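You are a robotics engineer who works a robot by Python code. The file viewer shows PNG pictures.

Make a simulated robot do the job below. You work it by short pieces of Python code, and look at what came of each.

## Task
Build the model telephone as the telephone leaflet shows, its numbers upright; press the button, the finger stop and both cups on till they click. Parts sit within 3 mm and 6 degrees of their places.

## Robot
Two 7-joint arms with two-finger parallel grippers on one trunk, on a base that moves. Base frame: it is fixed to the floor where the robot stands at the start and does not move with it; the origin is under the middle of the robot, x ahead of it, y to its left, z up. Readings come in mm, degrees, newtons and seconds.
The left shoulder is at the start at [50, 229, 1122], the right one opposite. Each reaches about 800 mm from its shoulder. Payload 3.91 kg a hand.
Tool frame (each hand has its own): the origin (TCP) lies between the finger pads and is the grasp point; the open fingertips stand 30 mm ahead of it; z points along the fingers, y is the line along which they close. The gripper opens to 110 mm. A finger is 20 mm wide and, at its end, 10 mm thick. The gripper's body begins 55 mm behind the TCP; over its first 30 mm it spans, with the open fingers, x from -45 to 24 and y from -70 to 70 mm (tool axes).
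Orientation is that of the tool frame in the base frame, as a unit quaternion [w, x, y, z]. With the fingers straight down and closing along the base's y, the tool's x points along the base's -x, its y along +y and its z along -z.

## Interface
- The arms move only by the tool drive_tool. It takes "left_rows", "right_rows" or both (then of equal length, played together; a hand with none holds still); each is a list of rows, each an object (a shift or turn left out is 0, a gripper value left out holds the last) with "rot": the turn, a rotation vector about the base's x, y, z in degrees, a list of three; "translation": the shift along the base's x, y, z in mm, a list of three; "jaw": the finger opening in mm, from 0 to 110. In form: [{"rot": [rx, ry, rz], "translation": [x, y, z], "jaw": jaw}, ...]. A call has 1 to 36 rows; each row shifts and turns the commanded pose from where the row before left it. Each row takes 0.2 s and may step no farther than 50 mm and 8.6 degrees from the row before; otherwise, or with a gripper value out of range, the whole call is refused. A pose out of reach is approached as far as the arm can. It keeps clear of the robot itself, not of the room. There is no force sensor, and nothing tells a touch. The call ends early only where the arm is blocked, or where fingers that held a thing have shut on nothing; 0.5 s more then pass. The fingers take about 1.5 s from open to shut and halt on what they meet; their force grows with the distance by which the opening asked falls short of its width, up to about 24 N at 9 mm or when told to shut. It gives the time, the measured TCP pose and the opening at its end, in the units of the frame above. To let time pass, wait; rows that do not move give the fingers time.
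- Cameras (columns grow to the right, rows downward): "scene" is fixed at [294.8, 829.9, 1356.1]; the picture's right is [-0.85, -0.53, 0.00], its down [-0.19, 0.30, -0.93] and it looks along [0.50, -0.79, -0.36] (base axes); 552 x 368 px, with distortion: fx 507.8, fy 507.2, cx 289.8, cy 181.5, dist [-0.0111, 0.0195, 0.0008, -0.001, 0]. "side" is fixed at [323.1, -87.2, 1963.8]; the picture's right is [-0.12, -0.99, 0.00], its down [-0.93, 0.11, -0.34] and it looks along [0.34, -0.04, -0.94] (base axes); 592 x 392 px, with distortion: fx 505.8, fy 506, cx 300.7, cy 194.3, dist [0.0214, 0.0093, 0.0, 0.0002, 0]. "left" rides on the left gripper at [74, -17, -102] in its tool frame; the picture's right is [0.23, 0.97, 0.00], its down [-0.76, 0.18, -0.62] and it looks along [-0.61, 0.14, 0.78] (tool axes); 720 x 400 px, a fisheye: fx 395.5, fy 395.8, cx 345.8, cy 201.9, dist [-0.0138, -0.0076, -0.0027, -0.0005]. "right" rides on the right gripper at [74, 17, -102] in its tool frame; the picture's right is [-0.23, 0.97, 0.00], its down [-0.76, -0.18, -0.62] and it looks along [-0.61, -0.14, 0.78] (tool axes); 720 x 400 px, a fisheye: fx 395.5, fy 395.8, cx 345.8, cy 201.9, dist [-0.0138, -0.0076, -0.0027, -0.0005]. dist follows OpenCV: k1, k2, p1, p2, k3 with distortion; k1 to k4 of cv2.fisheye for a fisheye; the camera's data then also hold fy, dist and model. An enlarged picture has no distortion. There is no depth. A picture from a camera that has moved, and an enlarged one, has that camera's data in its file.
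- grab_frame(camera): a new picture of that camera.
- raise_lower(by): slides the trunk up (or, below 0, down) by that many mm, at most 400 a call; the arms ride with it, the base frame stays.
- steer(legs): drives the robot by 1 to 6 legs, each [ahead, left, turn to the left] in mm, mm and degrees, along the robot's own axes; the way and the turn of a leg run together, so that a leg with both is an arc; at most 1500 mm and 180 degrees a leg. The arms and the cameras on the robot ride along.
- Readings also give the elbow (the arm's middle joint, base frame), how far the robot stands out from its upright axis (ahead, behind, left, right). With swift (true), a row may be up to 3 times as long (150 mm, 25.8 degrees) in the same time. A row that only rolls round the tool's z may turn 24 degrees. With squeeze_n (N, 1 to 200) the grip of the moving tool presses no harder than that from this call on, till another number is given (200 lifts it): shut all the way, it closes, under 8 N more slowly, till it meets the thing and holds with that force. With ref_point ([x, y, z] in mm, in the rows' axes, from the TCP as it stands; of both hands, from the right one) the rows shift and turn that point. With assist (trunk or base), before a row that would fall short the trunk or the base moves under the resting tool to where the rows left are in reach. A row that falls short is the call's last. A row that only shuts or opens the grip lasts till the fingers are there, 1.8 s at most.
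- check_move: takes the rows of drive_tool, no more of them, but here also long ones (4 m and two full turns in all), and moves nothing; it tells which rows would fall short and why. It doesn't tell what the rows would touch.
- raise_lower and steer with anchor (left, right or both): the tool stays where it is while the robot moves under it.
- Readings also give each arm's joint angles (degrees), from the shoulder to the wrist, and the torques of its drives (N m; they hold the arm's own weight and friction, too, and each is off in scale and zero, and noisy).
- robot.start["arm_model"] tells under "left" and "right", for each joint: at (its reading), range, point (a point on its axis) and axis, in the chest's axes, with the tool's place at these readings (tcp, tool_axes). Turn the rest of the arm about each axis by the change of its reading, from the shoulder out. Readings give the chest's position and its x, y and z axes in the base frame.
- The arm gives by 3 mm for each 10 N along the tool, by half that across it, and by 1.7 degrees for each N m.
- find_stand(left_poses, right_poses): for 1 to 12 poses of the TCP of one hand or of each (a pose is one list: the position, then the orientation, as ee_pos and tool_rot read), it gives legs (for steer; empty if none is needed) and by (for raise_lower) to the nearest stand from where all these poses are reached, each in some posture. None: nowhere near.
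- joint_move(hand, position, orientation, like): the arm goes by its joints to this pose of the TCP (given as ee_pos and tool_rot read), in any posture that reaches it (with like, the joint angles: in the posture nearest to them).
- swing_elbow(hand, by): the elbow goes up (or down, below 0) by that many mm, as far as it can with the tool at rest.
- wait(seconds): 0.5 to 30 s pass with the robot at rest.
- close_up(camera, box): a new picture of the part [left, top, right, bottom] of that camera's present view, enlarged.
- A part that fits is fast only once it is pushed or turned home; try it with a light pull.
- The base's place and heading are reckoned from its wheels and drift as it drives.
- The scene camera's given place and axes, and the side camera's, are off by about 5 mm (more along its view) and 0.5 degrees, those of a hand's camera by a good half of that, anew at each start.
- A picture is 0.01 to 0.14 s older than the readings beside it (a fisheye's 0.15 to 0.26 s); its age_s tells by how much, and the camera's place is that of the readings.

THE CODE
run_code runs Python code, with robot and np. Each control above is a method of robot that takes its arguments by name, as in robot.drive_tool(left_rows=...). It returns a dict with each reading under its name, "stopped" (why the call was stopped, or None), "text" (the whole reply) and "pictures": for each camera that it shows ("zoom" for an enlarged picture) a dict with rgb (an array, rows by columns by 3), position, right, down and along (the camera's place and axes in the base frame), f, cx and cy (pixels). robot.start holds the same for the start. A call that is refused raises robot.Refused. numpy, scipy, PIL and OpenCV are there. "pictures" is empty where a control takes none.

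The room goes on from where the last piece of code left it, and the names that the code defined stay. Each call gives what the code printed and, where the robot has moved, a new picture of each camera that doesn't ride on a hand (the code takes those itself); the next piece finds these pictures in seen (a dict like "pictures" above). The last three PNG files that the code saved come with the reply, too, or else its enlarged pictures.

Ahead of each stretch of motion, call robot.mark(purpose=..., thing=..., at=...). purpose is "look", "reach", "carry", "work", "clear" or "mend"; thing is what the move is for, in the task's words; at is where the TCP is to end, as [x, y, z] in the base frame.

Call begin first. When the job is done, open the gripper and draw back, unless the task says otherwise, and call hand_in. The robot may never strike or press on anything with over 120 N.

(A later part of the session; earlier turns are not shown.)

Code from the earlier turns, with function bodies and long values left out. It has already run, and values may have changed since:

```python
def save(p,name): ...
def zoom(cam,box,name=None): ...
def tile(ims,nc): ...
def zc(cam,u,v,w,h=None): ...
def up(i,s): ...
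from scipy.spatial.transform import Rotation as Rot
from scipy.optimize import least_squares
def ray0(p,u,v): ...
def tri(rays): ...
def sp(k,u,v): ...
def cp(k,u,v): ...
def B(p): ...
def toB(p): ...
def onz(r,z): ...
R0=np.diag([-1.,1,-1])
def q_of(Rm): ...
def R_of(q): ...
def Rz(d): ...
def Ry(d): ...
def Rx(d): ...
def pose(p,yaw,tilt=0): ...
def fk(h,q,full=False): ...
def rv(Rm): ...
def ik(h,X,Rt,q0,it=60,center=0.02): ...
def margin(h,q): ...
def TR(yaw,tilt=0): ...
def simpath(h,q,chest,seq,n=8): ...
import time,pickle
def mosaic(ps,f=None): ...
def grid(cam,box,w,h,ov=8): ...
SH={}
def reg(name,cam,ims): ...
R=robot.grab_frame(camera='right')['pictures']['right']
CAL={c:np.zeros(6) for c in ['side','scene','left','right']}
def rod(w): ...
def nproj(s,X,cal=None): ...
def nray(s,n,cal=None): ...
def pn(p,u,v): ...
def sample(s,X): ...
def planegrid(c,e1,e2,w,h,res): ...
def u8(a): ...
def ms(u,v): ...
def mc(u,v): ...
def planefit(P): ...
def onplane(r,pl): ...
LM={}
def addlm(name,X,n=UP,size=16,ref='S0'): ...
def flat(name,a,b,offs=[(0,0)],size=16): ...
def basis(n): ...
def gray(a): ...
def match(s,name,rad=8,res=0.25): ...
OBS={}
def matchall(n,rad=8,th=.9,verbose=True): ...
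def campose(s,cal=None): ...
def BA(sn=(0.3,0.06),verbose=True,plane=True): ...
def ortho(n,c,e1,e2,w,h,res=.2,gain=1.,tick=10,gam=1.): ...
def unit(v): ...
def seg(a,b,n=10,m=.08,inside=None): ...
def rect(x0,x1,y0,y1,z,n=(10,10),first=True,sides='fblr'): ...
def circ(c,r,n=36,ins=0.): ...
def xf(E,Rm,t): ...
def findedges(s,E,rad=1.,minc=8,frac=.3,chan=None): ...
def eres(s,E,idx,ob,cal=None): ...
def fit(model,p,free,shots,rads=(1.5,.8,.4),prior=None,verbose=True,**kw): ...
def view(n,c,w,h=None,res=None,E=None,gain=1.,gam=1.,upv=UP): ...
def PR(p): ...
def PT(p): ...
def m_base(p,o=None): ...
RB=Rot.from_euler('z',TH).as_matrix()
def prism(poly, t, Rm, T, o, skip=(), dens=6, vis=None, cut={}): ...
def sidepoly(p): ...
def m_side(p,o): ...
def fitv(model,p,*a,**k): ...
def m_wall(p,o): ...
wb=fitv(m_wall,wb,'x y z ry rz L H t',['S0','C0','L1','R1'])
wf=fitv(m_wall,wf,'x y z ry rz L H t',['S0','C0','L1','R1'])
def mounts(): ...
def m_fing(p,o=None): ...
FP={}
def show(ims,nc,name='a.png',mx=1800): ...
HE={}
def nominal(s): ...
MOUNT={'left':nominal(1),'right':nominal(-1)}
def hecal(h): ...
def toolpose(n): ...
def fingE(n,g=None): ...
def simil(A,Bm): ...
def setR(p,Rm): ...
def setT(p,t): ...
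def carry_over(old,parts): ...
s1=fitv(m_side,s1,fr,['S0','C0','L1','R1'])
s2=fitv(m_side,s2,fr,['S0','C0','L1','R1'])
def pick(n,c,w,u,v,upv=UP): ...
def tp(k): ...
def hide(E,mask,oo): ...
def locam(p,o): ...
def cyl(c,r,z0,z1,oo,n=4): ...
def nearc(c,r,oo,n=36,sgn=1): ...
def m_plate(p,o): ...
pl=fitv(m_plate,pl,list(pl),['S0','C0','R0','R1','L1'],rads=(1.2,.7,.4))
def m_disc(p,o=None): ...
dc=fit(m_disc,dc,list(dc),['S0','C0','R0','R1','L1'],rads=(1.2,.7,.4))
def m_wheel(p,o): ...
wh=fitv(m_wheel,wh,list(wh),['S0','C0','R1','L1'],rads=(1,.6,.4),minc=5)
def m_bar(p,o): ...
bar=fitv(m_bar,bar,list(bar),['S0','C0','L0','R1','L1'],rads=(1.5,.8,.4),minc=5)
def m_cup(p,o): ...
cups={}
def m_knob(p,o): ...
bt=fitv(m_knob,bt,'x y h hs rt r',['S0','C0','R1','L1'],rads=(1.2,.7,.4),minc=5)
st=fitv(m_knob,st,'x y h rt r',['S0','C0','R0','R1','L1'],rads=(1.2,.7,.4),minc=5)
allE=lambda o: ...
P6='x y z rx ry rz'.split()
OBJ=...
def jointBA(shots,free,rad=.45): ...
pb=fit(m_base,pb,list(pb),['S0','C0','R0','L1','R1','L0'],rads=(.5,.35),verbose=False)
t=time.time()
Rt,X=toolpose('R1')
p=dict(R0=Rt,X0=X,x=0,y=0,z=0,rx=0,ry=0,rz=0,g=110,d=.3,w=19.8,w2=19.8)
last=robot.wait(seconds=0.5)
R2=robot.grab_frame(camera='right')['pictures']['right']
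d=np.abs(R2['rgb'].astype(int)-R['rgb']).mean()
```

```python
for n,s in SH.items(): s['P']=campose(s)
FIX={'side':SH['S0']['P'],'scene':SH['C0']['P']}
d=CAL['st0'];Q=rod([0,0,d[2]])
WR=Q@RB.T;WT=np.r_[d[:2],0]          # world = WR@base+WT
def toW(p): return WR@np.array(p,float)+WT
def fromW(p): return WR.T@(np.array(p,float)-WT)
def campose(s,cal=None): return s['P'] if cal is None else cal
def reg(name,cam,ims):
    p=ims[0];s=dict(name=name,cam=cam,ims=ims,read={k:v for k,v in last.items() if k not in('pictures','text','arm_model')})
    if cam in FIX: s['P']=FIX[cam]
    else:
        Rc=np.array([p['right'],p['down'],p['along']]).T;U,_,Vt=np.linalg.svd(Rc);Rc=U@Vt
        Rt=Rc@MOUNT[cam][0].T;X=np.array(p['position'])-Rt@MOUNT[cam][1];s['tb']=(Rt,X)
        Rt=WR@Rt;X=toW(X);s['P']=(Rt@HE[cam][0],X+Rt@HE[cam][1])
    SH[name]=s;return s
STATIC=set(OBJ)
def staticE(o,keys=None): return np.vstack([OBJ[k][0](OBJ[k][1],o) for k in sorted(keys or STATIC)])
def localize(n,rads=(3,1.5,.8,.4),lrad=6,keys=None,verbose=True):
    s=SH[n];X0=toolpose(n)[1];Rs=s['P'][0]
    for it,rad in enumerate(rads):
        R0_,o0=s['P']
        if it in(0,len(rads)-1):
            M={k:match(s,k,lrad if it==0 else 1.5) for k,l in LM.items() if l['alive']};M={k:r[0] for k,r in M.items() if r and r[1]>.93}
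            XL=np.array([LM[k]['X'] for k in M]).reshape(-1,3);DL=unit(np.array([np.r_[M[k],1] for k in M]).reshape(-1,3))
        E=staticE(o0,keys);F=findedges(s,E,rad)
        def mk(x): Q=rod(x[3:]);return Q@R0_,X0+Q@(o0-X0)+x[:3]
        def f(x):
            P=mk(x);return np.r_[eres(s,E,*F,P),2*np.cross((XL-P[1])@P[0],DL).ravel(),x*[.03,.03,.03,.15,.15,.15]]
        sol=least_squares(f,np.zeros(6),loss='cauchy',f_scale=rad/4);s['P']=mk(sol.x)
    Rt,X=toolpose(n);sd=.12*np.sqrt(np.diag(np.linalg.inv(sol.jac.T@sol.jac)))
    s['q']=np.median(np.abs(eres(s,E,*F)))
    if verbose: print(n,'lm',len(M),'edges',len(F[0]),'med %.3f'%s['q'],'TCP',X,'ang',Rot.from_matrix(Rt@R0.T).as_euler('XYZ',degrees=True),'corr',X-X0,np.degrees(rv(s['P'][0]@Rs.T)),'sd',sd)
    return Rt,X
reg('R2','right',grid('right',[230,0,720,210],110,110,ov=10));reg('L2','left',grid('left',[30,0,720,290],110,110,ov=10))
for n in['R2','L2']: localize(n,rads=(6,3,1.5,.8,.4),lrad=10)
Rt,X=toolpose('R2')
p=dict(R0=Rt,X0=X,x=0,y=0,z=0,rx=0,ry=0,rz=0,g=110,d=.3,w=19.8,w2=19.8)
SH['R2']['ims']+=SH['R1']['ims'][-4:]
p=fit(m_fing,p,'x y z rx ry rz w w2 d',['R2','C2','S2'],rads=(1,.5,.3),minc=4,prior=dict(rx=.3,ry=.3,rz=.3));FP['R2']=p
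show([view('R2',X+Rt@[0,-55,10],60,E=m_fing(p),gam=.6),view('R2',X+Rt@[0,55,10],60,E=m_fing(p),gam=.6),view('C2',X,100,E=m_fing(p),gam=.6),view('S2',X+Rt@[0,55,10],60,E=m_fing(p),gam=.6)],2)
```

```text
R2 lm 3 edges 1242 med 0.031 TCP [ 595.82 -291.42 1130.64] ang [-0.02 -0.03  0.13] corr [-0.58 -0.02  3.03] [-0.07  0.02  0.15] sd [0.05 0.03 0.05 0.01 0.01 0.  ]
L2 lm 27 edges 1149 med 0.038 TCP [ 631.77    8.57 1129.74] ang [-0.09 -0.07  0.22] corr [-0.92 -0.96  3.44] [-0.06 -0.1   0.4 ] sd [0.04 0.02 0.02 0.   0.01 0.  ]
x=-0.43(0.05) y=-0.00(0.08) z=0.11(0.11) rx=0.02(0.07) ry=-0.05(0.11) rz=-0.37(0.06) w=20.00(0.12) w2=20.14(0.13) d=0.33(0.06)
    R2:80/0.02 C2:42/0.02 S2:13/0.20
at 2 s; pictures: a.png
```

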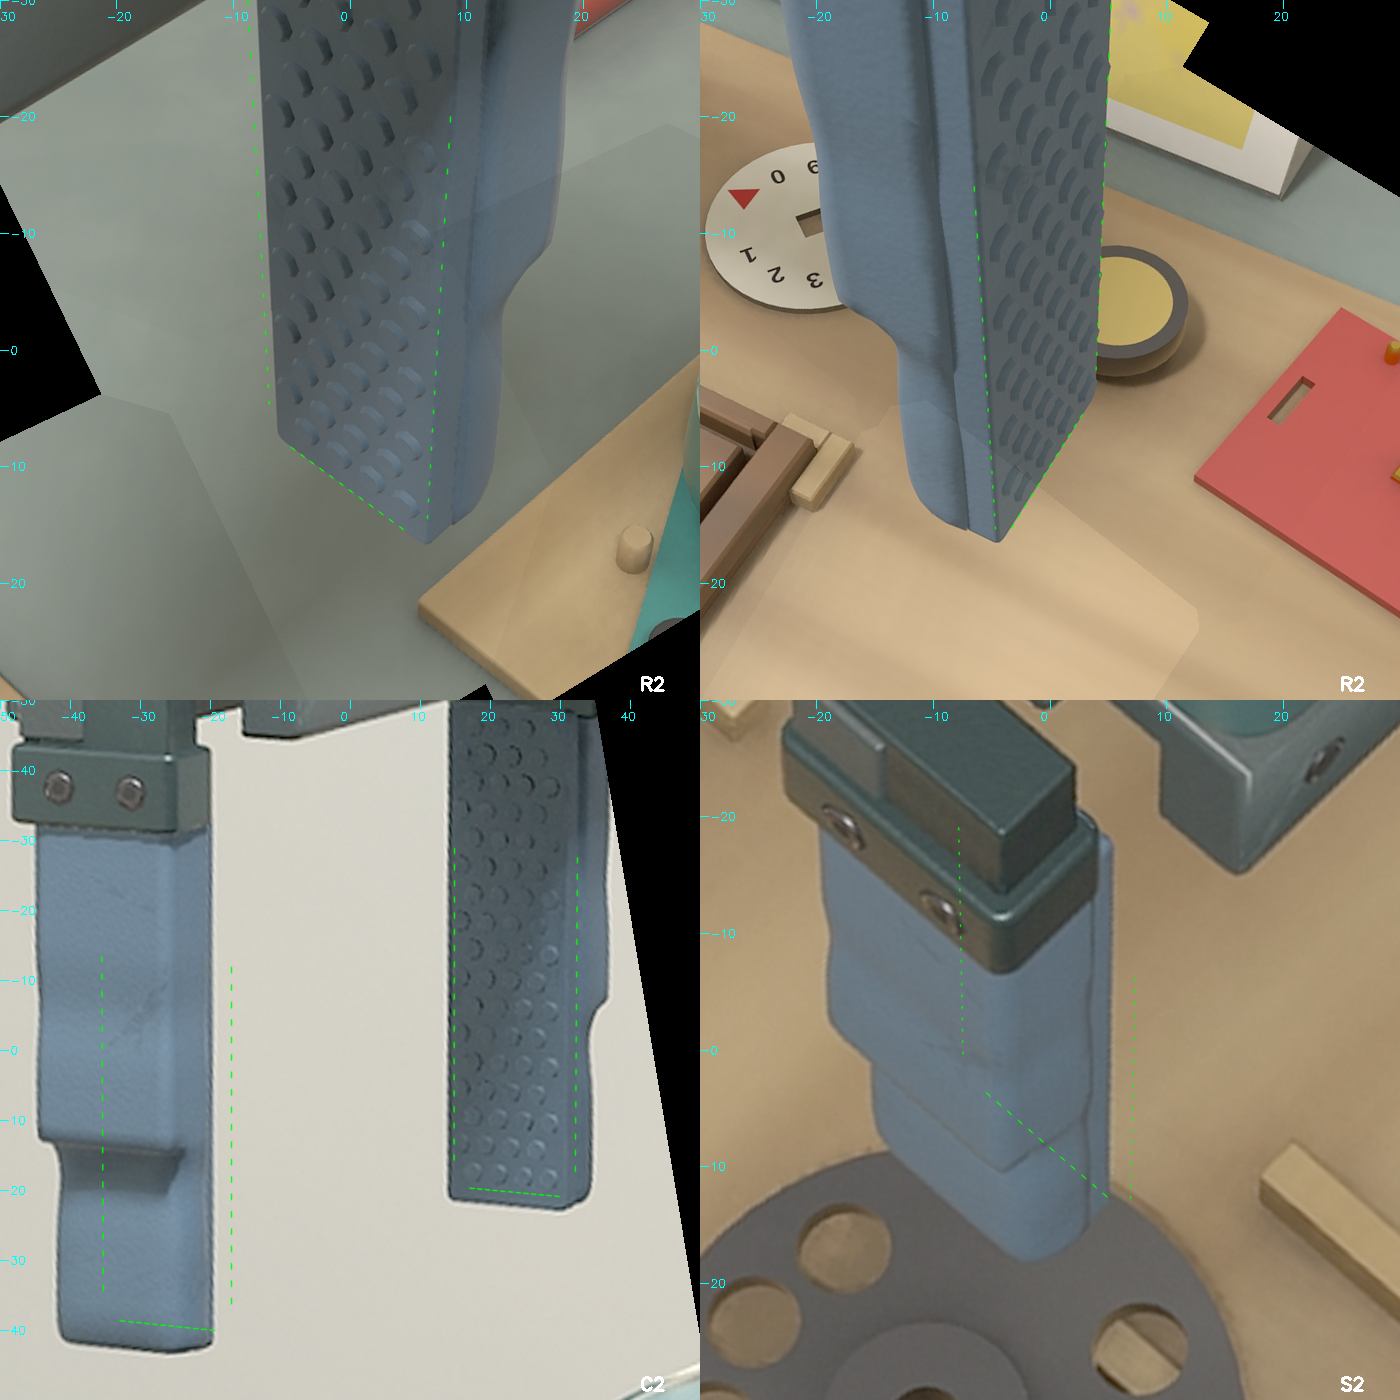

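```python
k=1.033;cam=HE['right'][1];tip=cam+(np.array([0,0,30])-cam)*k
p=dict(R0=Rt,X0=X,x=tip[0],y=tip[1],z=tip[2]-30,rx=0,ry=0,rz=0,g=110,d=55.3*k-55,w=19.8*k,w2=19.8*k)
p1=fit(m_fing,p,'x y z rz d',['C2'],rads=(2,1,.5,.3),minc=20,prior=dict(rx=.3,ry=.3,rz=.3))
p=fit(m_fing,p,'x y z rx ry rz w w2 d',['R2','C2','S2'],rads=(1.5,1,.5,.3),minc=4,prior=dict(rx=.3,ry=.3,rz=.3));FP['R2']=p
show([view('R2',X+Rt@[0,-55,10],60,E=m_fing(p),gam=.6),view('R2',X+Rt@[0,55,10],60,E=m_fing(p),gam=.6),view('C2',X,100,E=m_fing(p),gam=.6),view('S2',X+Rt@[0,55,10],60,E=m_fing(p),gam=.6)],2)
```

```text
x=-2.20(7.24) y=0.27(14.13) z=3.12(3.16) rz=-1.25(0.12) d=4.40(0.72)
    C2:62/0.01
x=-2.32(0.03) y=0.12(0.04) z=3.28(0.04) rx=0.63(0.04) ry=-0.23(0.10) rz=0.15(0.04) w=20.73(0.10) w2=20.79(0.13) d=1.63(0.03)
    R2:77/0.04 C2:63/0.02 S2:20/0.17
at 2 s; pictures: a.png
```

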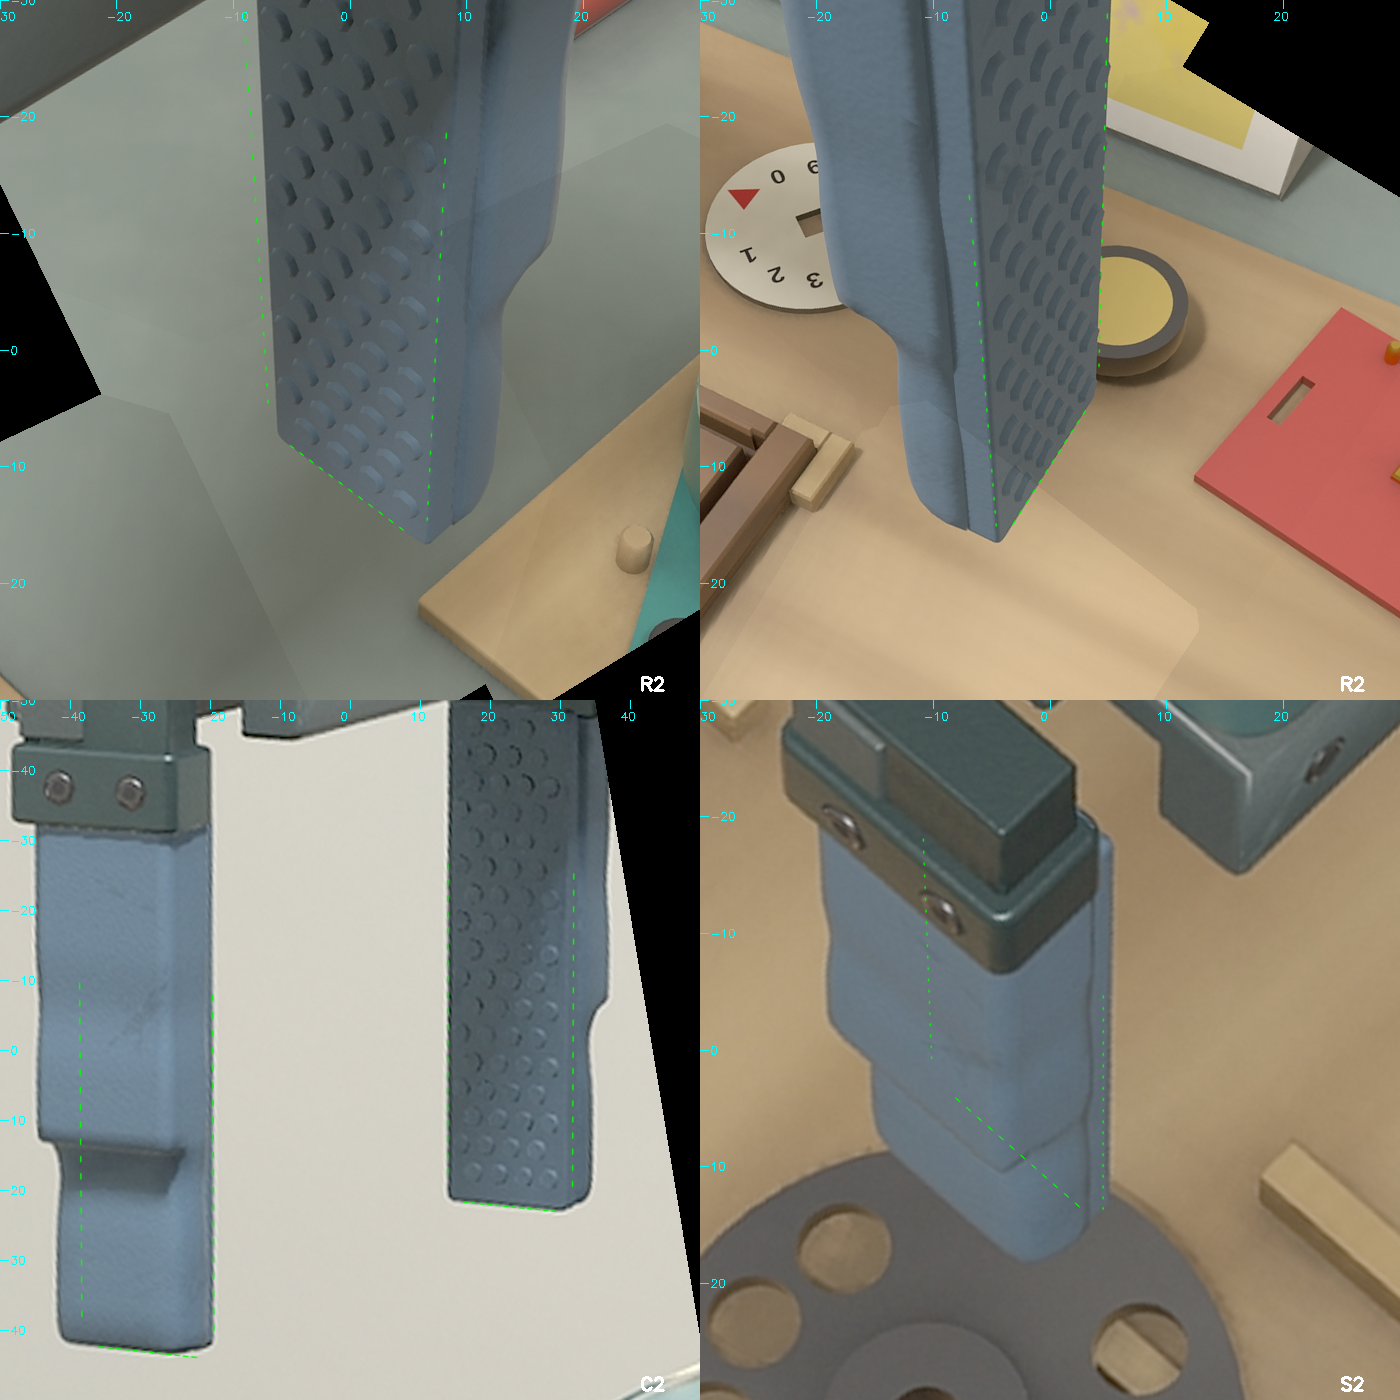

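```python
def m_fing(p,o=None):
    E=[]
    for s in(-1,1):
        y=s*(p['g']/2+p['d']);y2=y+s*p.get('sp',0);w=p['w']/2;w2=p['w2']/2;c=s*p.get('sx',0)
        E+=[seg([c-w,y,30],[c+w,y,30],12,m=.15),seg([c-w2,y2,-25],[c-w,y,30],20),seg([c+w2,y2,-25],[c+w,y,30],20)]
    return xf(np.vstack(E),p['R0']@PR(p),p['X0']+p['R0']@PT(p))
for nm,rs in [('-y,-x',[pick('R2',X+Rt@[0,-55,10],60,278,438),pick('C2',X,100,448,1201)]),('-y,+x',[pick('R2',X+Rt@[0,-55,10],60,424,546),pick('C2',X,100,567,1210)]),('+y,+x',[pick('R2',X+Rt@[0,55,10],60,999,545),pick('C2',X,100,213,1346),pick('S2',X+Rt@[0,55,10],60,1108,1213)])]:
    P,e=tri(rs);print(nm,Rt.T@(P-X),np.round(e,2))
best=[]
for sx in(-.5,-1,-1.5):
    q=dict(p,sx=sx,sp=0,rx=0,ry=0,rz=0,x=-1.8,z=2,d=1,w=20.2,w2=20.2)
    q=fit(m_fing,q,'x y z rz d',['R2','C2','S2'],rads=(2,1),minc=10,verbose=False,prior=dict(rz=.3))
    q=fit(m_fing,q,'x y z rx ry rz w w2 d sx sp',['R2','C2','S2'],rads=(1,.6,.4),minc=4,prior=dict(rx=.3,ry=.3,rz=.3));best.append(q)
p=best[1]
show([view('R2',X+Rt@[0,-55,10],60,E=m_fing(p),gam=.6),view('R2',X+Rt@[0,55,10],60,E=m_fing(p),gam=.6),view('C2',X,100,E=m_fing(p),gam=.6),view('S2',X+Rt@[0,55,10],60,E=m_fing(p),gam=.6)],2)
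```

```text
-y,-x [-11.93 -56.74  32.85] [0.48 0.48]
-y,+x [  7.77 -56.47  32.35] [0.33 0.33]
+y,+x [ 7.81 55.92 32.28] [0.44 0.34 0.27]
x=-2.94(0.04) y=-1.12(0.05) z=3.51(0.03) rx=0.37(0.03) ry=-0.14(0.08) rz=0.50(0.16) w=20.18(0.09) w2=20.01(0.11) d=2.75(0.05) sx=1.24(0.16) sp=-0.19(0.09)
    R2:88/0.05 C2:80/0.02 S2:20/0.17
x=-2.95(0.04) y=-1.13(0.05) z=3.51(0.03) rx=0.37(0.03) ry=-0.16(0.08) rz=0.48(0.16) w=20.18(0.10) w2=20.03(0.11) d=2.76(0.05) sx=1.22(0.17) sp=-0.18(0.09)
    R2:92/0.05 C2:79/0.02 S2:19/0.18
x=-2.93(0.04) y=-1.10(0.05) z=3.51(0.03) rx=0.37(0.03) ry=-0.14(0.08) rz=0.50(0.16) w=20.18(0.09) w2=20.03(0.11) d=2.73(0.05) sx=1.22(0.16) sp=-0.18(0.09)
    R2:88/0.05 C2:78/0.02 S2:21/0.16
at 2 s; pictures: a.png
```

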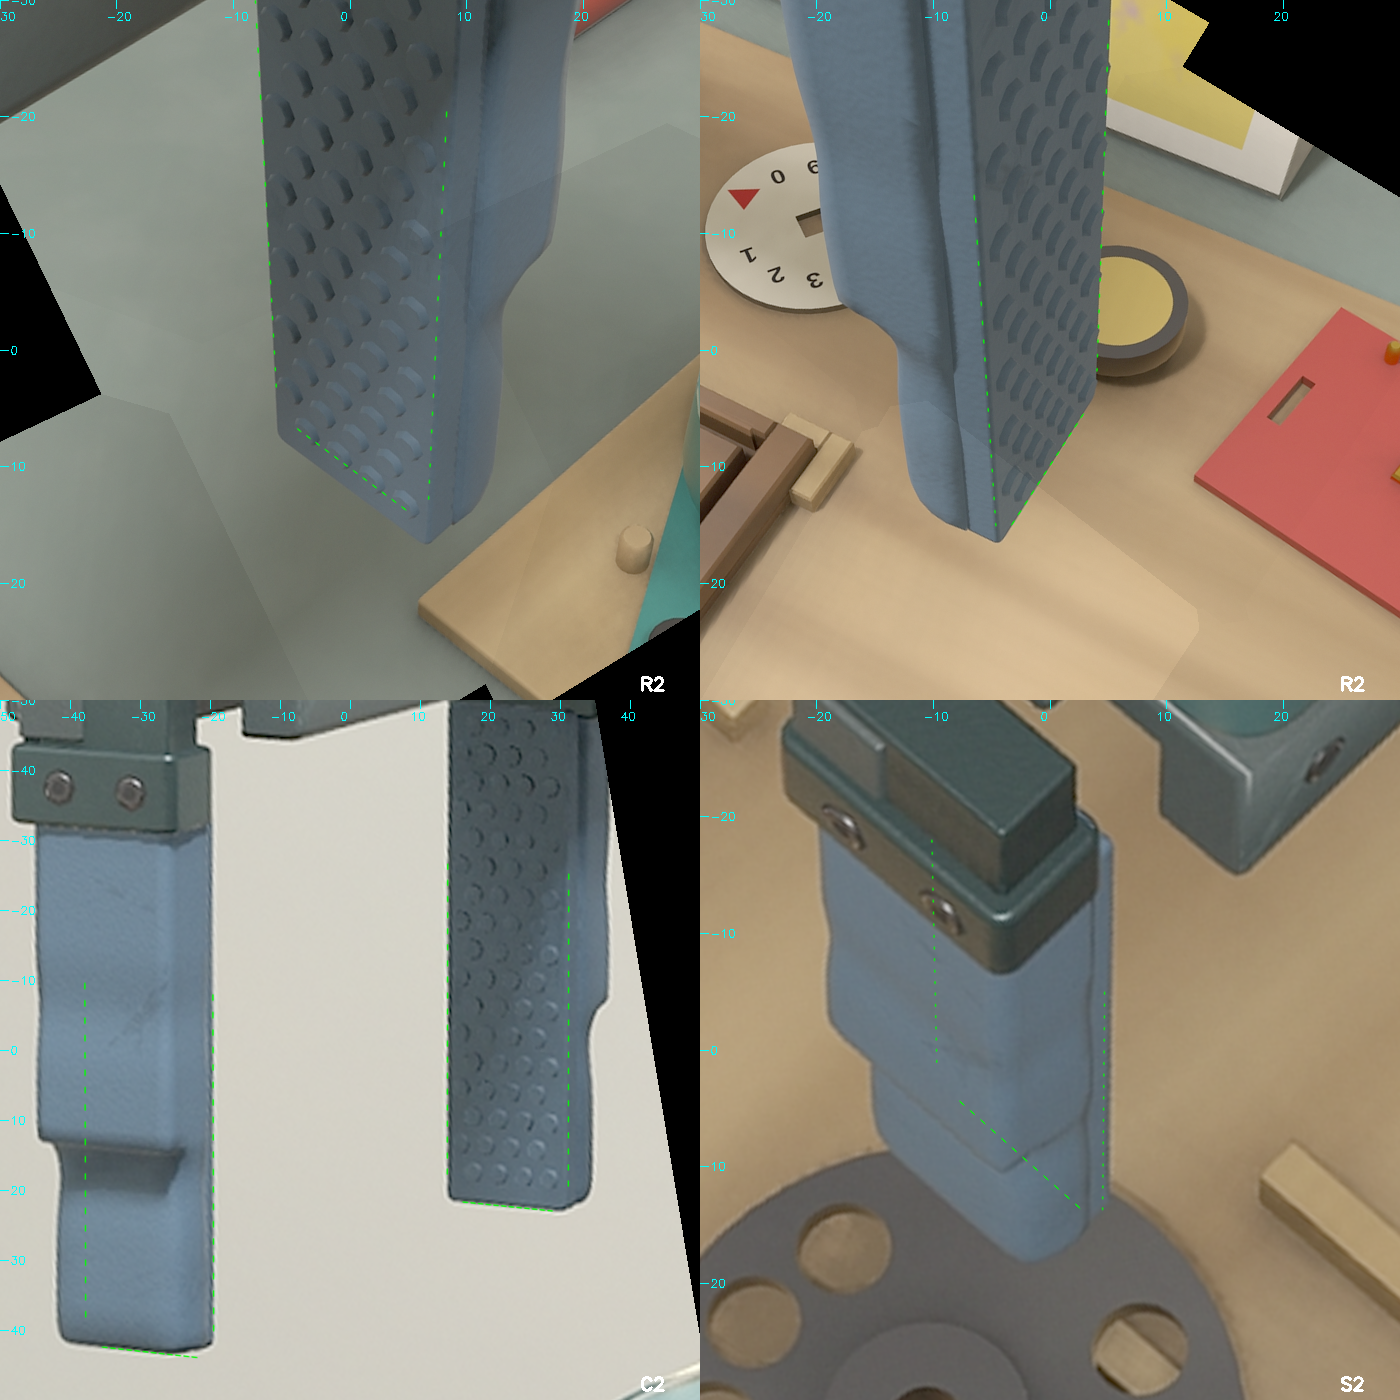

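```python
from scipy.spatial.transform import Slerp
for h in HE: HE[h]=(HE[h][0],np.array([0,0,30])+(HE[h][1]-[0,0,30])*1.017)
PAIRS=['R2','L2']
def fitW(names=None):
    global WR,WT
    names=names or PAIRS
    def f(x):
        Q=rod(x[3:])@WR;c=np.array([680,0,900.]);r=[]
        for n in names:
            Rt,X=toolpose(n);s=SH[n];h=s['cam']
            for Rb,Xb in(s['tb'],(R_of(s['read'][h+'_tool_rot']),np.array(s['read'][h+'_ee_pos']))):
                r+=[(rod(x[3:])@(toW(Xb)-c)+c+x[:3]-X)/.7,np.degrees(rv(Q@Rb@Rt.T))/.3]
        return np.concatenate(r+[x[3:]/.3])
    x=least_squares(f,np.zeros(6)).x;c=np.array([680,0,900.]);WT=rod(x[3:])@(WT-c)+c+x[:3];WR=rod(x[3:])@WR;print('W update',x)
fitW()
CUR={'left':toolpose('L2'),'right':toolpose('R2')}
CMD=dict(CUR)
def plan(h,wps,win=.4,settle=3):
    # wps: dicts with X, R, v (mm/s), jaw (ordered at the start of that leg)
    Rc,Xc=CUR[h];dt=.01;Xs=[Xc];Qs=[Rot.from_matrix(Rc).as_quat()];jaws=[]
    for w in wps:
        X=np.array(w.get('X',Xc),float);Rn=w.get('R',Rc);r=rv(Rn@Rc.T)
        T=max(np.linalg.norm(X-Xc)/w.get('v',200),np.degrees(np.linalg.norm(r))/w.get('w',41),w.get('T',.05));n=int(np.ceil(T/dt))
        if 'jaw' in w: jaws.append((len(Xs)*dt,w['jaw']))
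        for s in np.arange(1,n+1)/n: Xs.append(Xc+(X-Xc)*s);Qs.append((Rot.from_rotvec(r*s)*Rot.from_matrix(Rc)).as_quat())
        Rc,Xc=Rn,X
    Qs=np.array(Qs)
    for i in range(1,len(Qs)):
        if Qs[i]@Qs[i-1]<0:Qs[i]*=-1
    A=np.c_[np.array(Xs),Qs];k=max(int(win/dt),1);A=np.vstack([np.tile(A[0],(k-1,1)),A,np.tile(A[-1],(k-1,1))])
    A=np.array([np.convolve(A[:,j],np.ones(k)/k,'valid') for j in range(7)]).T
    N=int(np.ceil((len(A)-1)*dt/.2));ii=np.linspace(0,len(A)-1,N+1)
    A=np.array([np.interp(ii,np.arange(len(A)),A[:,j]) for j in range(7)]).T
    Rs=Rot.from_quat(A[:,3:]).as_matrix();rows=[]
    for i in range(N): rows.append({'translation':(WR.T@(A[i+1,:3]-A[i,:3])).tolist(),'rot':(WR.T@np.degrees(rv(Rs[i+1]@Rs[i].T))).tolist()})
    for t,j in jaws: rows[min(int(t/.2),N-1)]['jaw']=float(j)
    rows+=[{'translation':[0,0,0]} for _ in range(settle)]
    return rows,(Rc,Xc),list(zip(Rs,A[:,:3]))
def ang(Rt): return Rot.from_matrix(Rt@R0.T).as_euler('XYZ',degrees=True)
def rd(h): return WR@R_of(last[h+'_tool_rot']),toW(last[h+'_ee_pos'])
def status(h):
    Rt,X=rd(h);print(h,'t',last['clock'],'stopped',last['stopped'],'read',X,'read-cmd',X-CMD[h][1],'gap',last[h+'_finger_gap'],'q',last[h+'_joint angles'],'tau',last[h+'_joint torques'],'chest',last['chest position'][2])
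def run(moves,**kw):
    global last
    n=max(len(m[0]) for m in moves.values())
    rows={h:m[0]+[{'translation':[0,0,0]}]*(n-len(m[0])) for h,m in moves.items()}
    assert n<=36,n
    last=robot.drive_tool(**{h+'_rows':r for h,r in rows.items()},**kw)
    for h,m in moves.items():
        CMD[h]=(m[1][0]@CUR[h][0].T@CMD[h][0],CMD[h][1]+m[1][1]-CUR[h][1]);CUR[h]=m[1];status(h)
    if last['stopped']: print(last['text']);raise RuntimeError('stopped')
def go(h,wps,win=.4,settle=3,grip=None,**kw):
    rows,end,_=plan(h,wps,win,0 if grip is not None else settle) if wps else ([],CUR[h],None)
    if grip is not None: rows+=([{'translation':[0,0,0]}] if wps else [])+[{'jaw':grip}]+[{'translation':[0,0,0]}]*settle
    run({h:(rows,end)},**kw)
def mark(p,thing,X): robot.mark(purpose=p,thing=thing,at=[round(float(x),1) for x in fromW(X)])
NS=[2]
def shot(h,box=None,loc=True,setcur=True,**kw):
    NS[0]+=1;n=h[0].upper()+str(NS[0])
    reg(n,h,grid(h,box or [60,0,660,290],115,115,ov=8))
    if loc:
        P=localize(n,**kw)
        print('   actual-cmd',P[1]-CMD[h][1],np.degrees(rv(P[0]@CMD[h][0].T)),' actual-aim',P[1]-CUR[h][1],np.degrees(rv(P[0]@CUR[h][0].T)))
        if setcur: CUR[h]=P
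    return n
def fshot(cam,c,size=100):
    NS[0]+=1;n={'scene':'C','side':'S'}[cam]+str(NS[0]);p0=robot.start['pictures'][cam];Rc,o=FIX[cam];Y=(np.array(c,float)-o)@Rc
    u=Y[0]/Y[2]*p0['f']+p0['cx'];v=Y[1]/Y[2]*p0['f']+p0['cy'];r=size/2/Y[2]*p0['f'];w,h=(90,60) if cam=='scene' else (96,64)
    reg(n,cam,grid(cam,[u-r,v-r,u+r,v+r],w,h));return n
G2=PT(s2)+[10,0,68]
mark('reach','side wall',G2)
go('left',[dict(X=G2+[0,0,110],R=TR(0),jaw=26),dict(X=G2+[0,0,12],v=140)])
nL=shot('left');PAIRS.append(nL)
nC=fshot('scene',G2,120)
show([view(nL,G2+[0,0,-20],130,E=lambda o:np.vstack([staticE(o),fingE(nL)]),gam=.7),view(nC,G2+[0,0,-10],130,E=lambda o:np.vstack([staticE(o),fingE(nL)]),gam=.7)],2)
```

```text
W update [ 0.22 -0.08  1.18 -0.01 -0.01  0.09]
left t 5.1 stopped None read [785.94 123.38 888.47] read-cmd [-1.47  0.11 -1.53] gap 25.9 q [88.6, 20.7, -96.4, 66.3, -88.4, 83.2, -134.5] tau [17.1, 0.91, 5.88, -0.36, 0.06, -0.04, -0.01] chest 1122.6
L3 lm 4 edges 533 med 0.029 TCP [786.5  123.22 888.19] ang [-0.03  0.11  0.14] corr [ 0.21  1.55 -0.94] [-0.07  0.03  0.26] sd [0.03 0.01 0.02 0.01 0.03 0.01]
   actual-cmd [-0.91 -0.06 -1.81] [-0.03  0.11  0.14]  actual-aim [-0.91 -0.06 -1.81] [-0.03  0.11  0.14]
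at 5 s; pictures: scene, side, a.png
```

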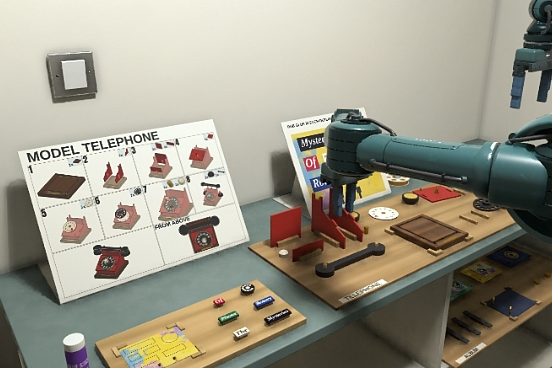

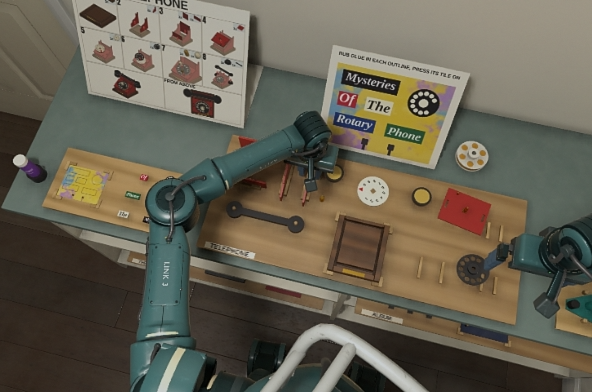

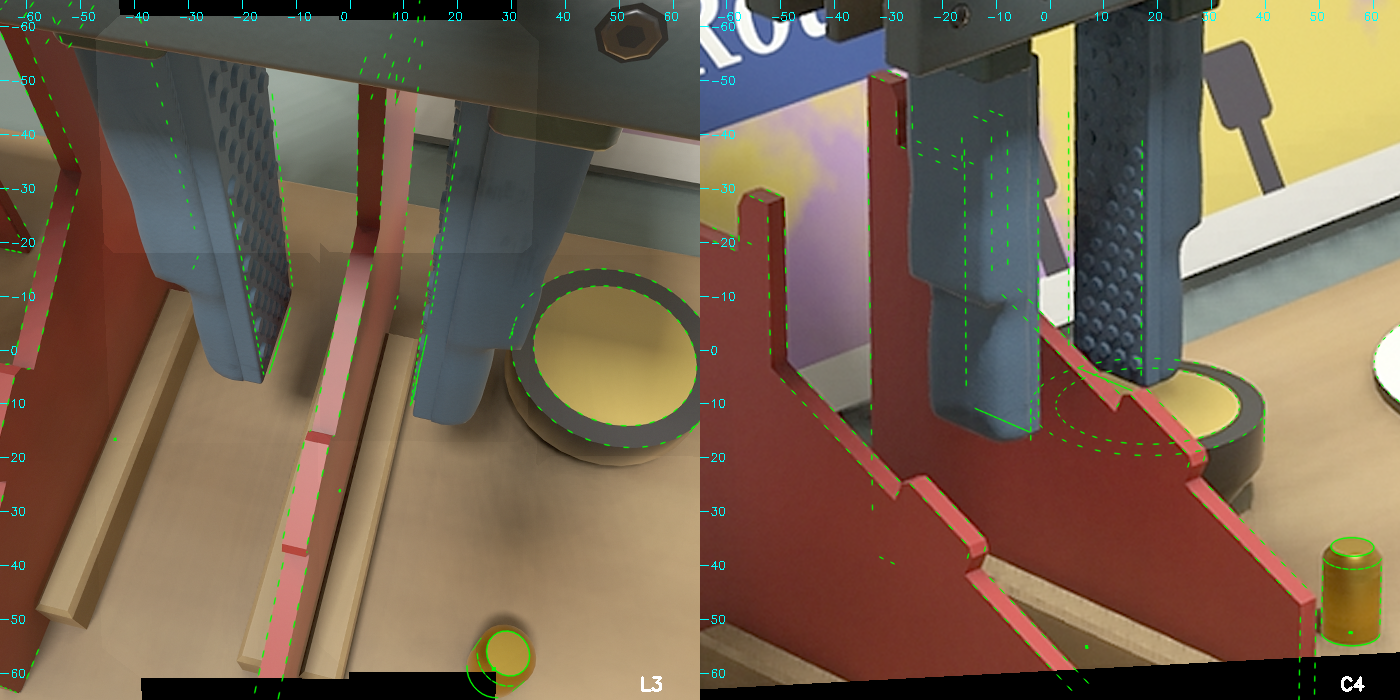

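```python
def handeye(h,sets,p0,free,rads=(1.2,.7,.4),apply=False):
    fr_={tuple(campose(SH[n])[1]):(toolpose(m),g) for n,m,g in sets}
    def model(p,o):
        (Rt,X),g=fr_[tuple(o)];E=m_fing(dict(p,R0=Rt,X0=X,g=g));oo=Rt.T@(o-X);keep=np.ones(len(E),bool)
        for i,s in enumerate((-1,1)):
            if -s*(oo[1]-s*g/2)<.12*np.linalg.norm(oo): keep[i*52:i*52+32]=False
            elif g<60 and np.linalg.norm(oo)<200: keep[i*52+12:i*52+32]=False
        return E[keep]
    p=fit(model,p0,free,[s[0] for s in sets],rads=rads,minc=4,prior=dict(rx=.3,ry=.3,rz=.3))
    return p,model
p0=dict(x=0,y=0,z=0,rx=0,ry=0,rz=0,d=1.0,w=19.8,w2=19.8,sx=0,sp=0)
sets=[('L2','L2',110.),(nL,nL,26.),(nC,nL,26.)]
p,mod=handeye('left',sets,p0,'x y z rx ry rz d w w2')
p,mod=handeye('left',sets,p,'x y z rx ry rz d w w2 sx sp')
Rt,X=toolpose(nL);Rt2,X2=toolpose('L2')
show([view(nL,X+[0,0,-15],60,E=mod,gam=.6),view(nC,X+[0,0,-15],60,E=mod,gam=.6),view('L2',X2+Rt2@[0,-55,10],60,E=mod,gam=.6),view('L2',X2+Rt2@[0,55,10],60,E=mod,gam=.6)],2)
```

```text
x=0.73(0.03) y=-0.18(0.02) z=-1.10(0.05) rx=-0.09(0.03) ry=-0.16(0.09) rz=0.07(0.04) d=0.73(0.02) w=19.48(0.10) w2=19.47(0.09)
    L2:100/0.03 L3:52/0.02 C4:70/0.03
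x=0.76(0.06) y=-0.16(0.04) z=-1.13(0.07) rx=-0.07(0.05) ry=-0.18(0.11) rz=0.09(0.06) d=0.71(0.04) w=19.47(0.10) w2=19.47(0.10) sx=-0.01(0.04) sp=-0.01(0.08)
    L2:98/0.04 L3:52/0.03 C4:70/0.03
Traceback (most recent call last):
  File "code28", line 17, in <module>
    show([view(nL,X+[0,0,-15],60,E=mod,gam=.6),view(nC,X+[0,0,-15],60,E=mod,gam=.6),view('L2',X2+Rt2@[0,-55,10],60,E=mod,gam=.6),view('L2',X2+Rt2@[0,55,10],60,E=mod,gam=.6)],2)
          ~~~~^^^^^^^^^^^^^^^^^^^^^^^^^^^^^^^^
  File "code14", line 64, in view
    if callable(E):E=E(o)
                     ~^^^
TypeError: handeye.<locals>.model() missing 1 required positional argument: 'o'
at 5 s; pictures: none, as the robot has not moved
```

```python
def applyHE(h,p):
    Rn=PR(p);t=PT(p);HE[h]=(Rn.T@HE[h][0],Rn.T@(HE[h][1]-t))
    for D in(CUR,CMD): D[h]=(D[h][0]@Rn,D[h][1]+D[h][0]@t)
applyHE('left',p)
def fingE(n,g=None):
    Rt,X=toolpose(n);g=SH[n]['read'][SH[n]['cam']+'_finger_gap'] if g is None else g
    return m_fing(dict(R0=Rt,X0=X,x=0,y=0,z=0,g=g,d=.72,w=19.47,w2=19.47))
CMD['left']=CUR['left']
HELD={}
def hold(h,k):
    p=OBJ[k][1];Rt,X=CUR[h];HELD[h]=(k,Rt.T@PR(p),Rt.T@(PT(p)-X));STATIC.discard(k)
def heldpose(h):
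    k,Rr,t=HELD[h];Rt,X=CUR[h];p=OBJ[k][1];setR(p,Rt@Rr);setT(p,X+Rt@t);return p
def toolfor(h,Rp,Xp):
    k,Rr,t=HELD[h];Rt=Rp@Rr.T;return dict(R=Rt,X=np.array(Xp,float)-Rt@t)
def refit(k,shots,free=P6,rads=(2,1,.5,.3),**kw):
    m,p=OBJ[k];p.update(fitv(m,p,free,shots,rads=rads,**kw));return p
mark('reach','side wall',G2)
go('left',[dict(X=G2,R=TR(0),v=50)],grip=0,settle=1)
hold('left','s2')
TR_=np.array([652.5,-71.75,816.]);TL_=np.array([652.5,18.25,816.]);I3=np.eye(3)
w=toolfor('left',I3,TR_)
mark('carry','side wall',w['X'])
go('left',[dict(X=G2+[0,0,55],v=90),dict(X=w['X']+[0,0,50],v=180),dict(X=w['X']+[0,0,16],v=80)])
nL=shot('left');PAIRS.append(nL)
nC=fshot('scene',TR_+[0,0,55],150);nS=fshot('side',TR_+[-10,0,30],130);nR=shot('right',[470,0,680,115])
heldpose('left');print({k:round(s2[k],2) for k in P6});refit('s2',[nL,nC,nS,nR])
E=lambda o:np.vstack([m_base(pb),m_side(s2,o)])
show([view(n,TR_+[0,0,40],160,E=E,gam=.7) for n in[nL,nC,nS,nR]],2)
```

```text
left t 7.0 stopped None read [788.43 124.74 877.37] read-cmd [ 1.01  1.47 -0.63] gap 3.4 q [87.6, 20.3, -96.6, 65.0, -88.8, 82.3, -135.3] tau [17.09, 1.58, 5.63, -0.62, -0.21, 0.15, -0.01] chest 1122.6
left t 10.5 stopped None read [663.98 -72.98 899.2 ] read-cmd [ 1.48 -1.23 -0.8 ] gap 3.4 q [89.5, 0.6, -95.7, 77.4, -89.2, 84.4, -103.2] tau [15.38, 0.58, 6.28, -0.35, 0.07, -0.05, -0.02] chest 1122.6
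L5 lm 0 edges 343 med 0.029 TCP [664.14 -72.41 899.72] ang [ 0.04 -0.05  0.09] corr [0.8  0.57 1.45] [-0.06 -0.28  0.23] sd [0.04 0.03 0.04 0.01 0.02 0.01]
   actual-cmd [ 1.64 -0.66 -0.28] [ 0.04 -0.05  0.09]  actual-aim [ 1.64 -0.66 -0.28] [ 0.04 -0.05  0.09]
R8 lm 2 edges 213 med 0.025 TCP [ 598.96 -292.4  1128.23] ang [-0.04  0.1   0.13] corr [ 1.45 -0.69 -0.62] [-0.07  0.16  0.06] sd [0.15 0.1  0.28 0.02 0.03 0.01]
   actual-cmd [ 1.98 -0.67 -0.23] [-0.02  0.13 -0.  ]  actual-aim [ 1.98 -0.67 -0.23] [-0.02  0.13 -0.  ]
{'x': 654.2, 'y': -72.38, 'z': 831.71, 'rx': 0.04, 'ry': -0.05, 'rz': 0.07}
x=653.37(0.03) y=-72.51(0.05) z=830.56(0.03) rx=-0.05(0.06) ry=0.00(0.04) rz=0.11(0.03)
    L5:38/0.02 C6:98/0.03 S7:62/0.05 R8:73/0.03
at 11 s; pictures: scene, side, a.png
```

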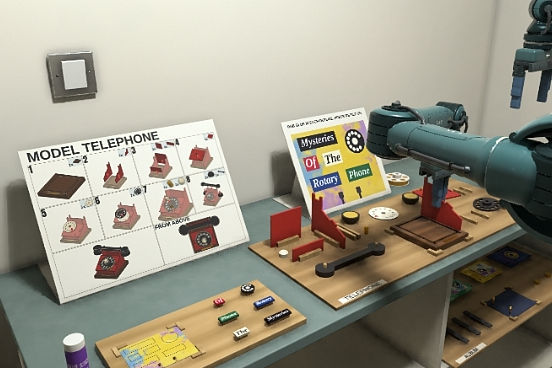

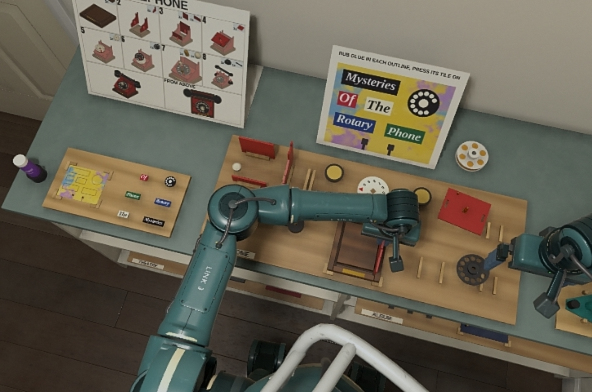

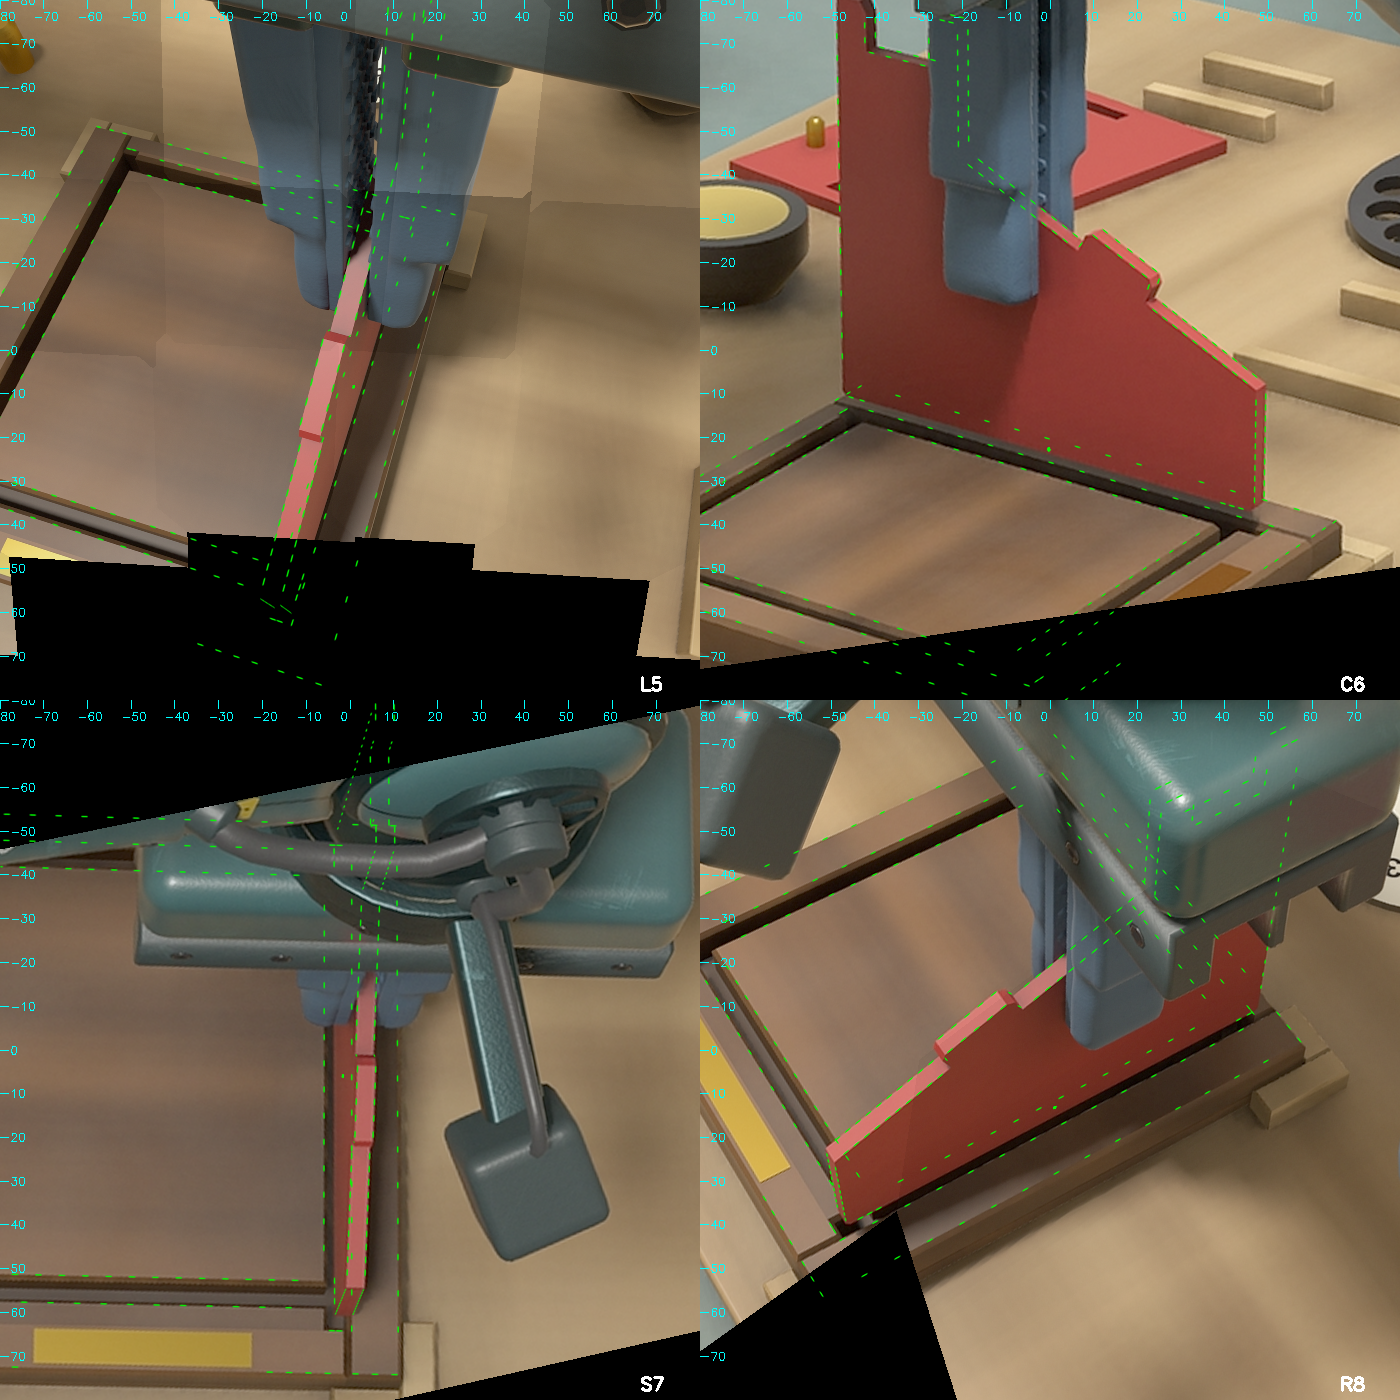

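```python
hold('left','s2')
go('left',[dict(toolfor('left',I3,TR_+[0,0,10.8]),v=20)],win=.2)
print(last['robot x, y, heading'],last['chest position'])
nL=shot('left');PAIRS.append(nL)
nC=fshot('scene',TR_+[0,0,55],150);nR=shot('right',[230,0,720,210])
heldpose('left');print({k:round(s2[k],2) for k in P6});refit('s2',[nL,nC,nR]);
save(np.zeros((8,8,3),np.uint8),'a.png')
```

```text
left t 11.6 stopped None read [661.72 -71.8  895.  ] read-cmd [ 0.09 -0.73 -1.24] gap 3.4 q [89.2, 0.8, -96.0, 77.8, -89.5, 84.1, -103.5] tau [15.03, 0.82, 6.18, -0.28, 0.06, -0.03, 0.0] chest 1122.6
[197.0, -73.4, -20.7] [195.9, -73.6, 1122.6]
L9 lm 0 edges 324 med 0.030 TCP [662.97 -71.49 896.46] ang [ 0.05 -0.08 -0.42] corr [ 0.07 -0.22  1.3 ] [ 0.01 -0.23  0.26] sd [0.04 0.03 0.04 0.01 0.03 0.01]
   actual-cmd [ 1.34 -0.42  0.22] [-0.01 -0.08 -0.31]  actual-aim [-0.3   0.25  0.49] [-0.04 -0.03 -0.4 ]
R11 lm 1 edges 758 med 0.037 TCP [ 598.62 -292.28 1127.67] ang [-0.01  0.05  0.11] corr [ 1.11 -0.57 -1.17] [-0.05  0.11  0.04] sd [0.07 0.04 0.07 0.01 0.01 0.  ]
   actual-cmd [ 1.64 -0.56 -0.79] [ 0.    0.08 -0.03]  actual-aim [-0.34  0.12 -0.55] [ 0.02 -0.05 -0.02]
{'x': 652.23, 'y': -71.48, 'z': 827.29, 'rx': -0.04, 'ry': -0.03, 'rz': -0.4}
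x=652.18(0.02) y=-71.42(0.05) z=827.27(0.03) rx=-0.01(0.05) ry=-0.03(0.04) rz=-0.38(0.03)
    L9:40/0.04 C10:95/0.02 R11:74/0.02
at 12 s; pictures: scene, side, a.png
```

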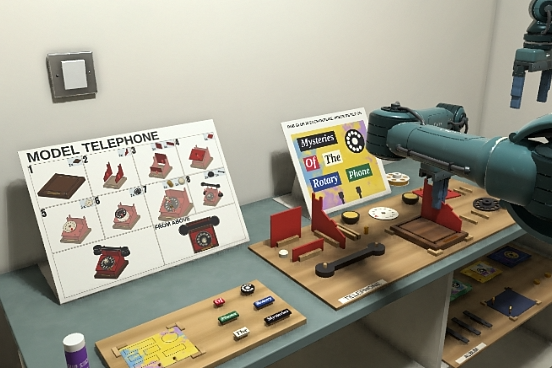

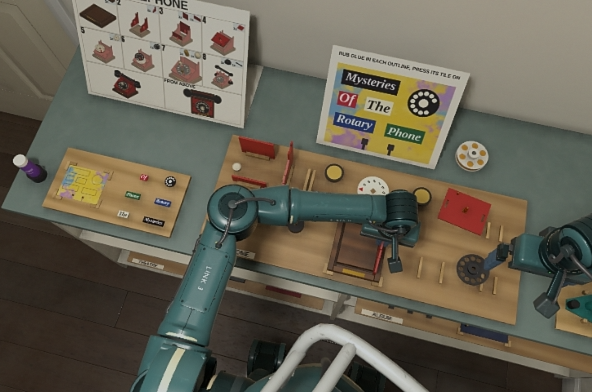

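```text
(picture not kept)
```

```python
hold('left','s2')
go('left',[dict(toolfor('left',Rz(-.15),TR_+[-.1,.1,8.5]),v=15),dict(toolfor('left',Rz(-.15),TR_+[-.1,.1,-.6]),v=20)],win=.2)
nL=shot('left',[170,0,500,220])
nC=fshot('scene',TR_+[0,0,45],150);nR=shot('right',[470,0,680,115],setcur=False)
heldpose('left');print({k:round(s2[k],2) for k in P6});refit('s2',[nL,nC,nR])
E=lambda o:np.vstack([m_base(pb),m_side(s2,o)])
show([view(n,TR_+[0,0,40],160,E=E,gam=.7) for n in[nC,nR]],2)
```

```text
left t 13.3 stopped None read [664.65 -72.19 884.9 ] read-cmd [ 2.77 -0.93  0.53] gap 3.4 q [88.2, 0.6, -96.7, 77.3, -90.2, 83.1, -103.2] tau [15.1, 0.01, 6.16, -0.62, 0.07, 0.03, 0.01] chest 1122.6
L12 lm 0 edges 46 med 0.014 TCP [663.72 -71.38 885.63] ang [-0.02 -0.09  0.01] corr [-0.57  0.2   1.43] [-0.04 -0.13  0.06] sd [0.27 0.19 0.41 0.19 0.33 0.06]
   actual-cmd [ 1.84 -0.12  1.26] [-0.08 -0.12 -0.12]  actual-aim [0.5  0.3  1.04] [-0.07 -0.04  0.2 ]
R14 lm 2 edges 236 med 0.032 TCP [ 598.59 -292.29 1128.12] ang [-0.04  0.06  0.11] corr [ 1.09 -0.58 -0.62] [-0.08  0.12  0.04] sd [0.14 0.09 0.25 0.02 0.02 0.01]
   actual-cmd [ 1.62 -0.57 -0.34] [-0.03  0.09 -0.02]  actual-aim [-0.02 -0.01  0.44] [-0.03  0.01  0.  ]
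{'x': 652.95, 'y': -71.48, 'z': 816.44, 'rx': -0.07, 'ry': -0.04, 'rz': 0.05}
x=653.04(0.03) y=-71.41(0.08) z=816.34(0.03) rx=0.06(0.09) ry=0.00(0.04) rz=0.11(0.05)
    L12:37/0.04 C13:90/0.02 R14:67/0.03
at 13 s; pictures: scene, side, a.png
```

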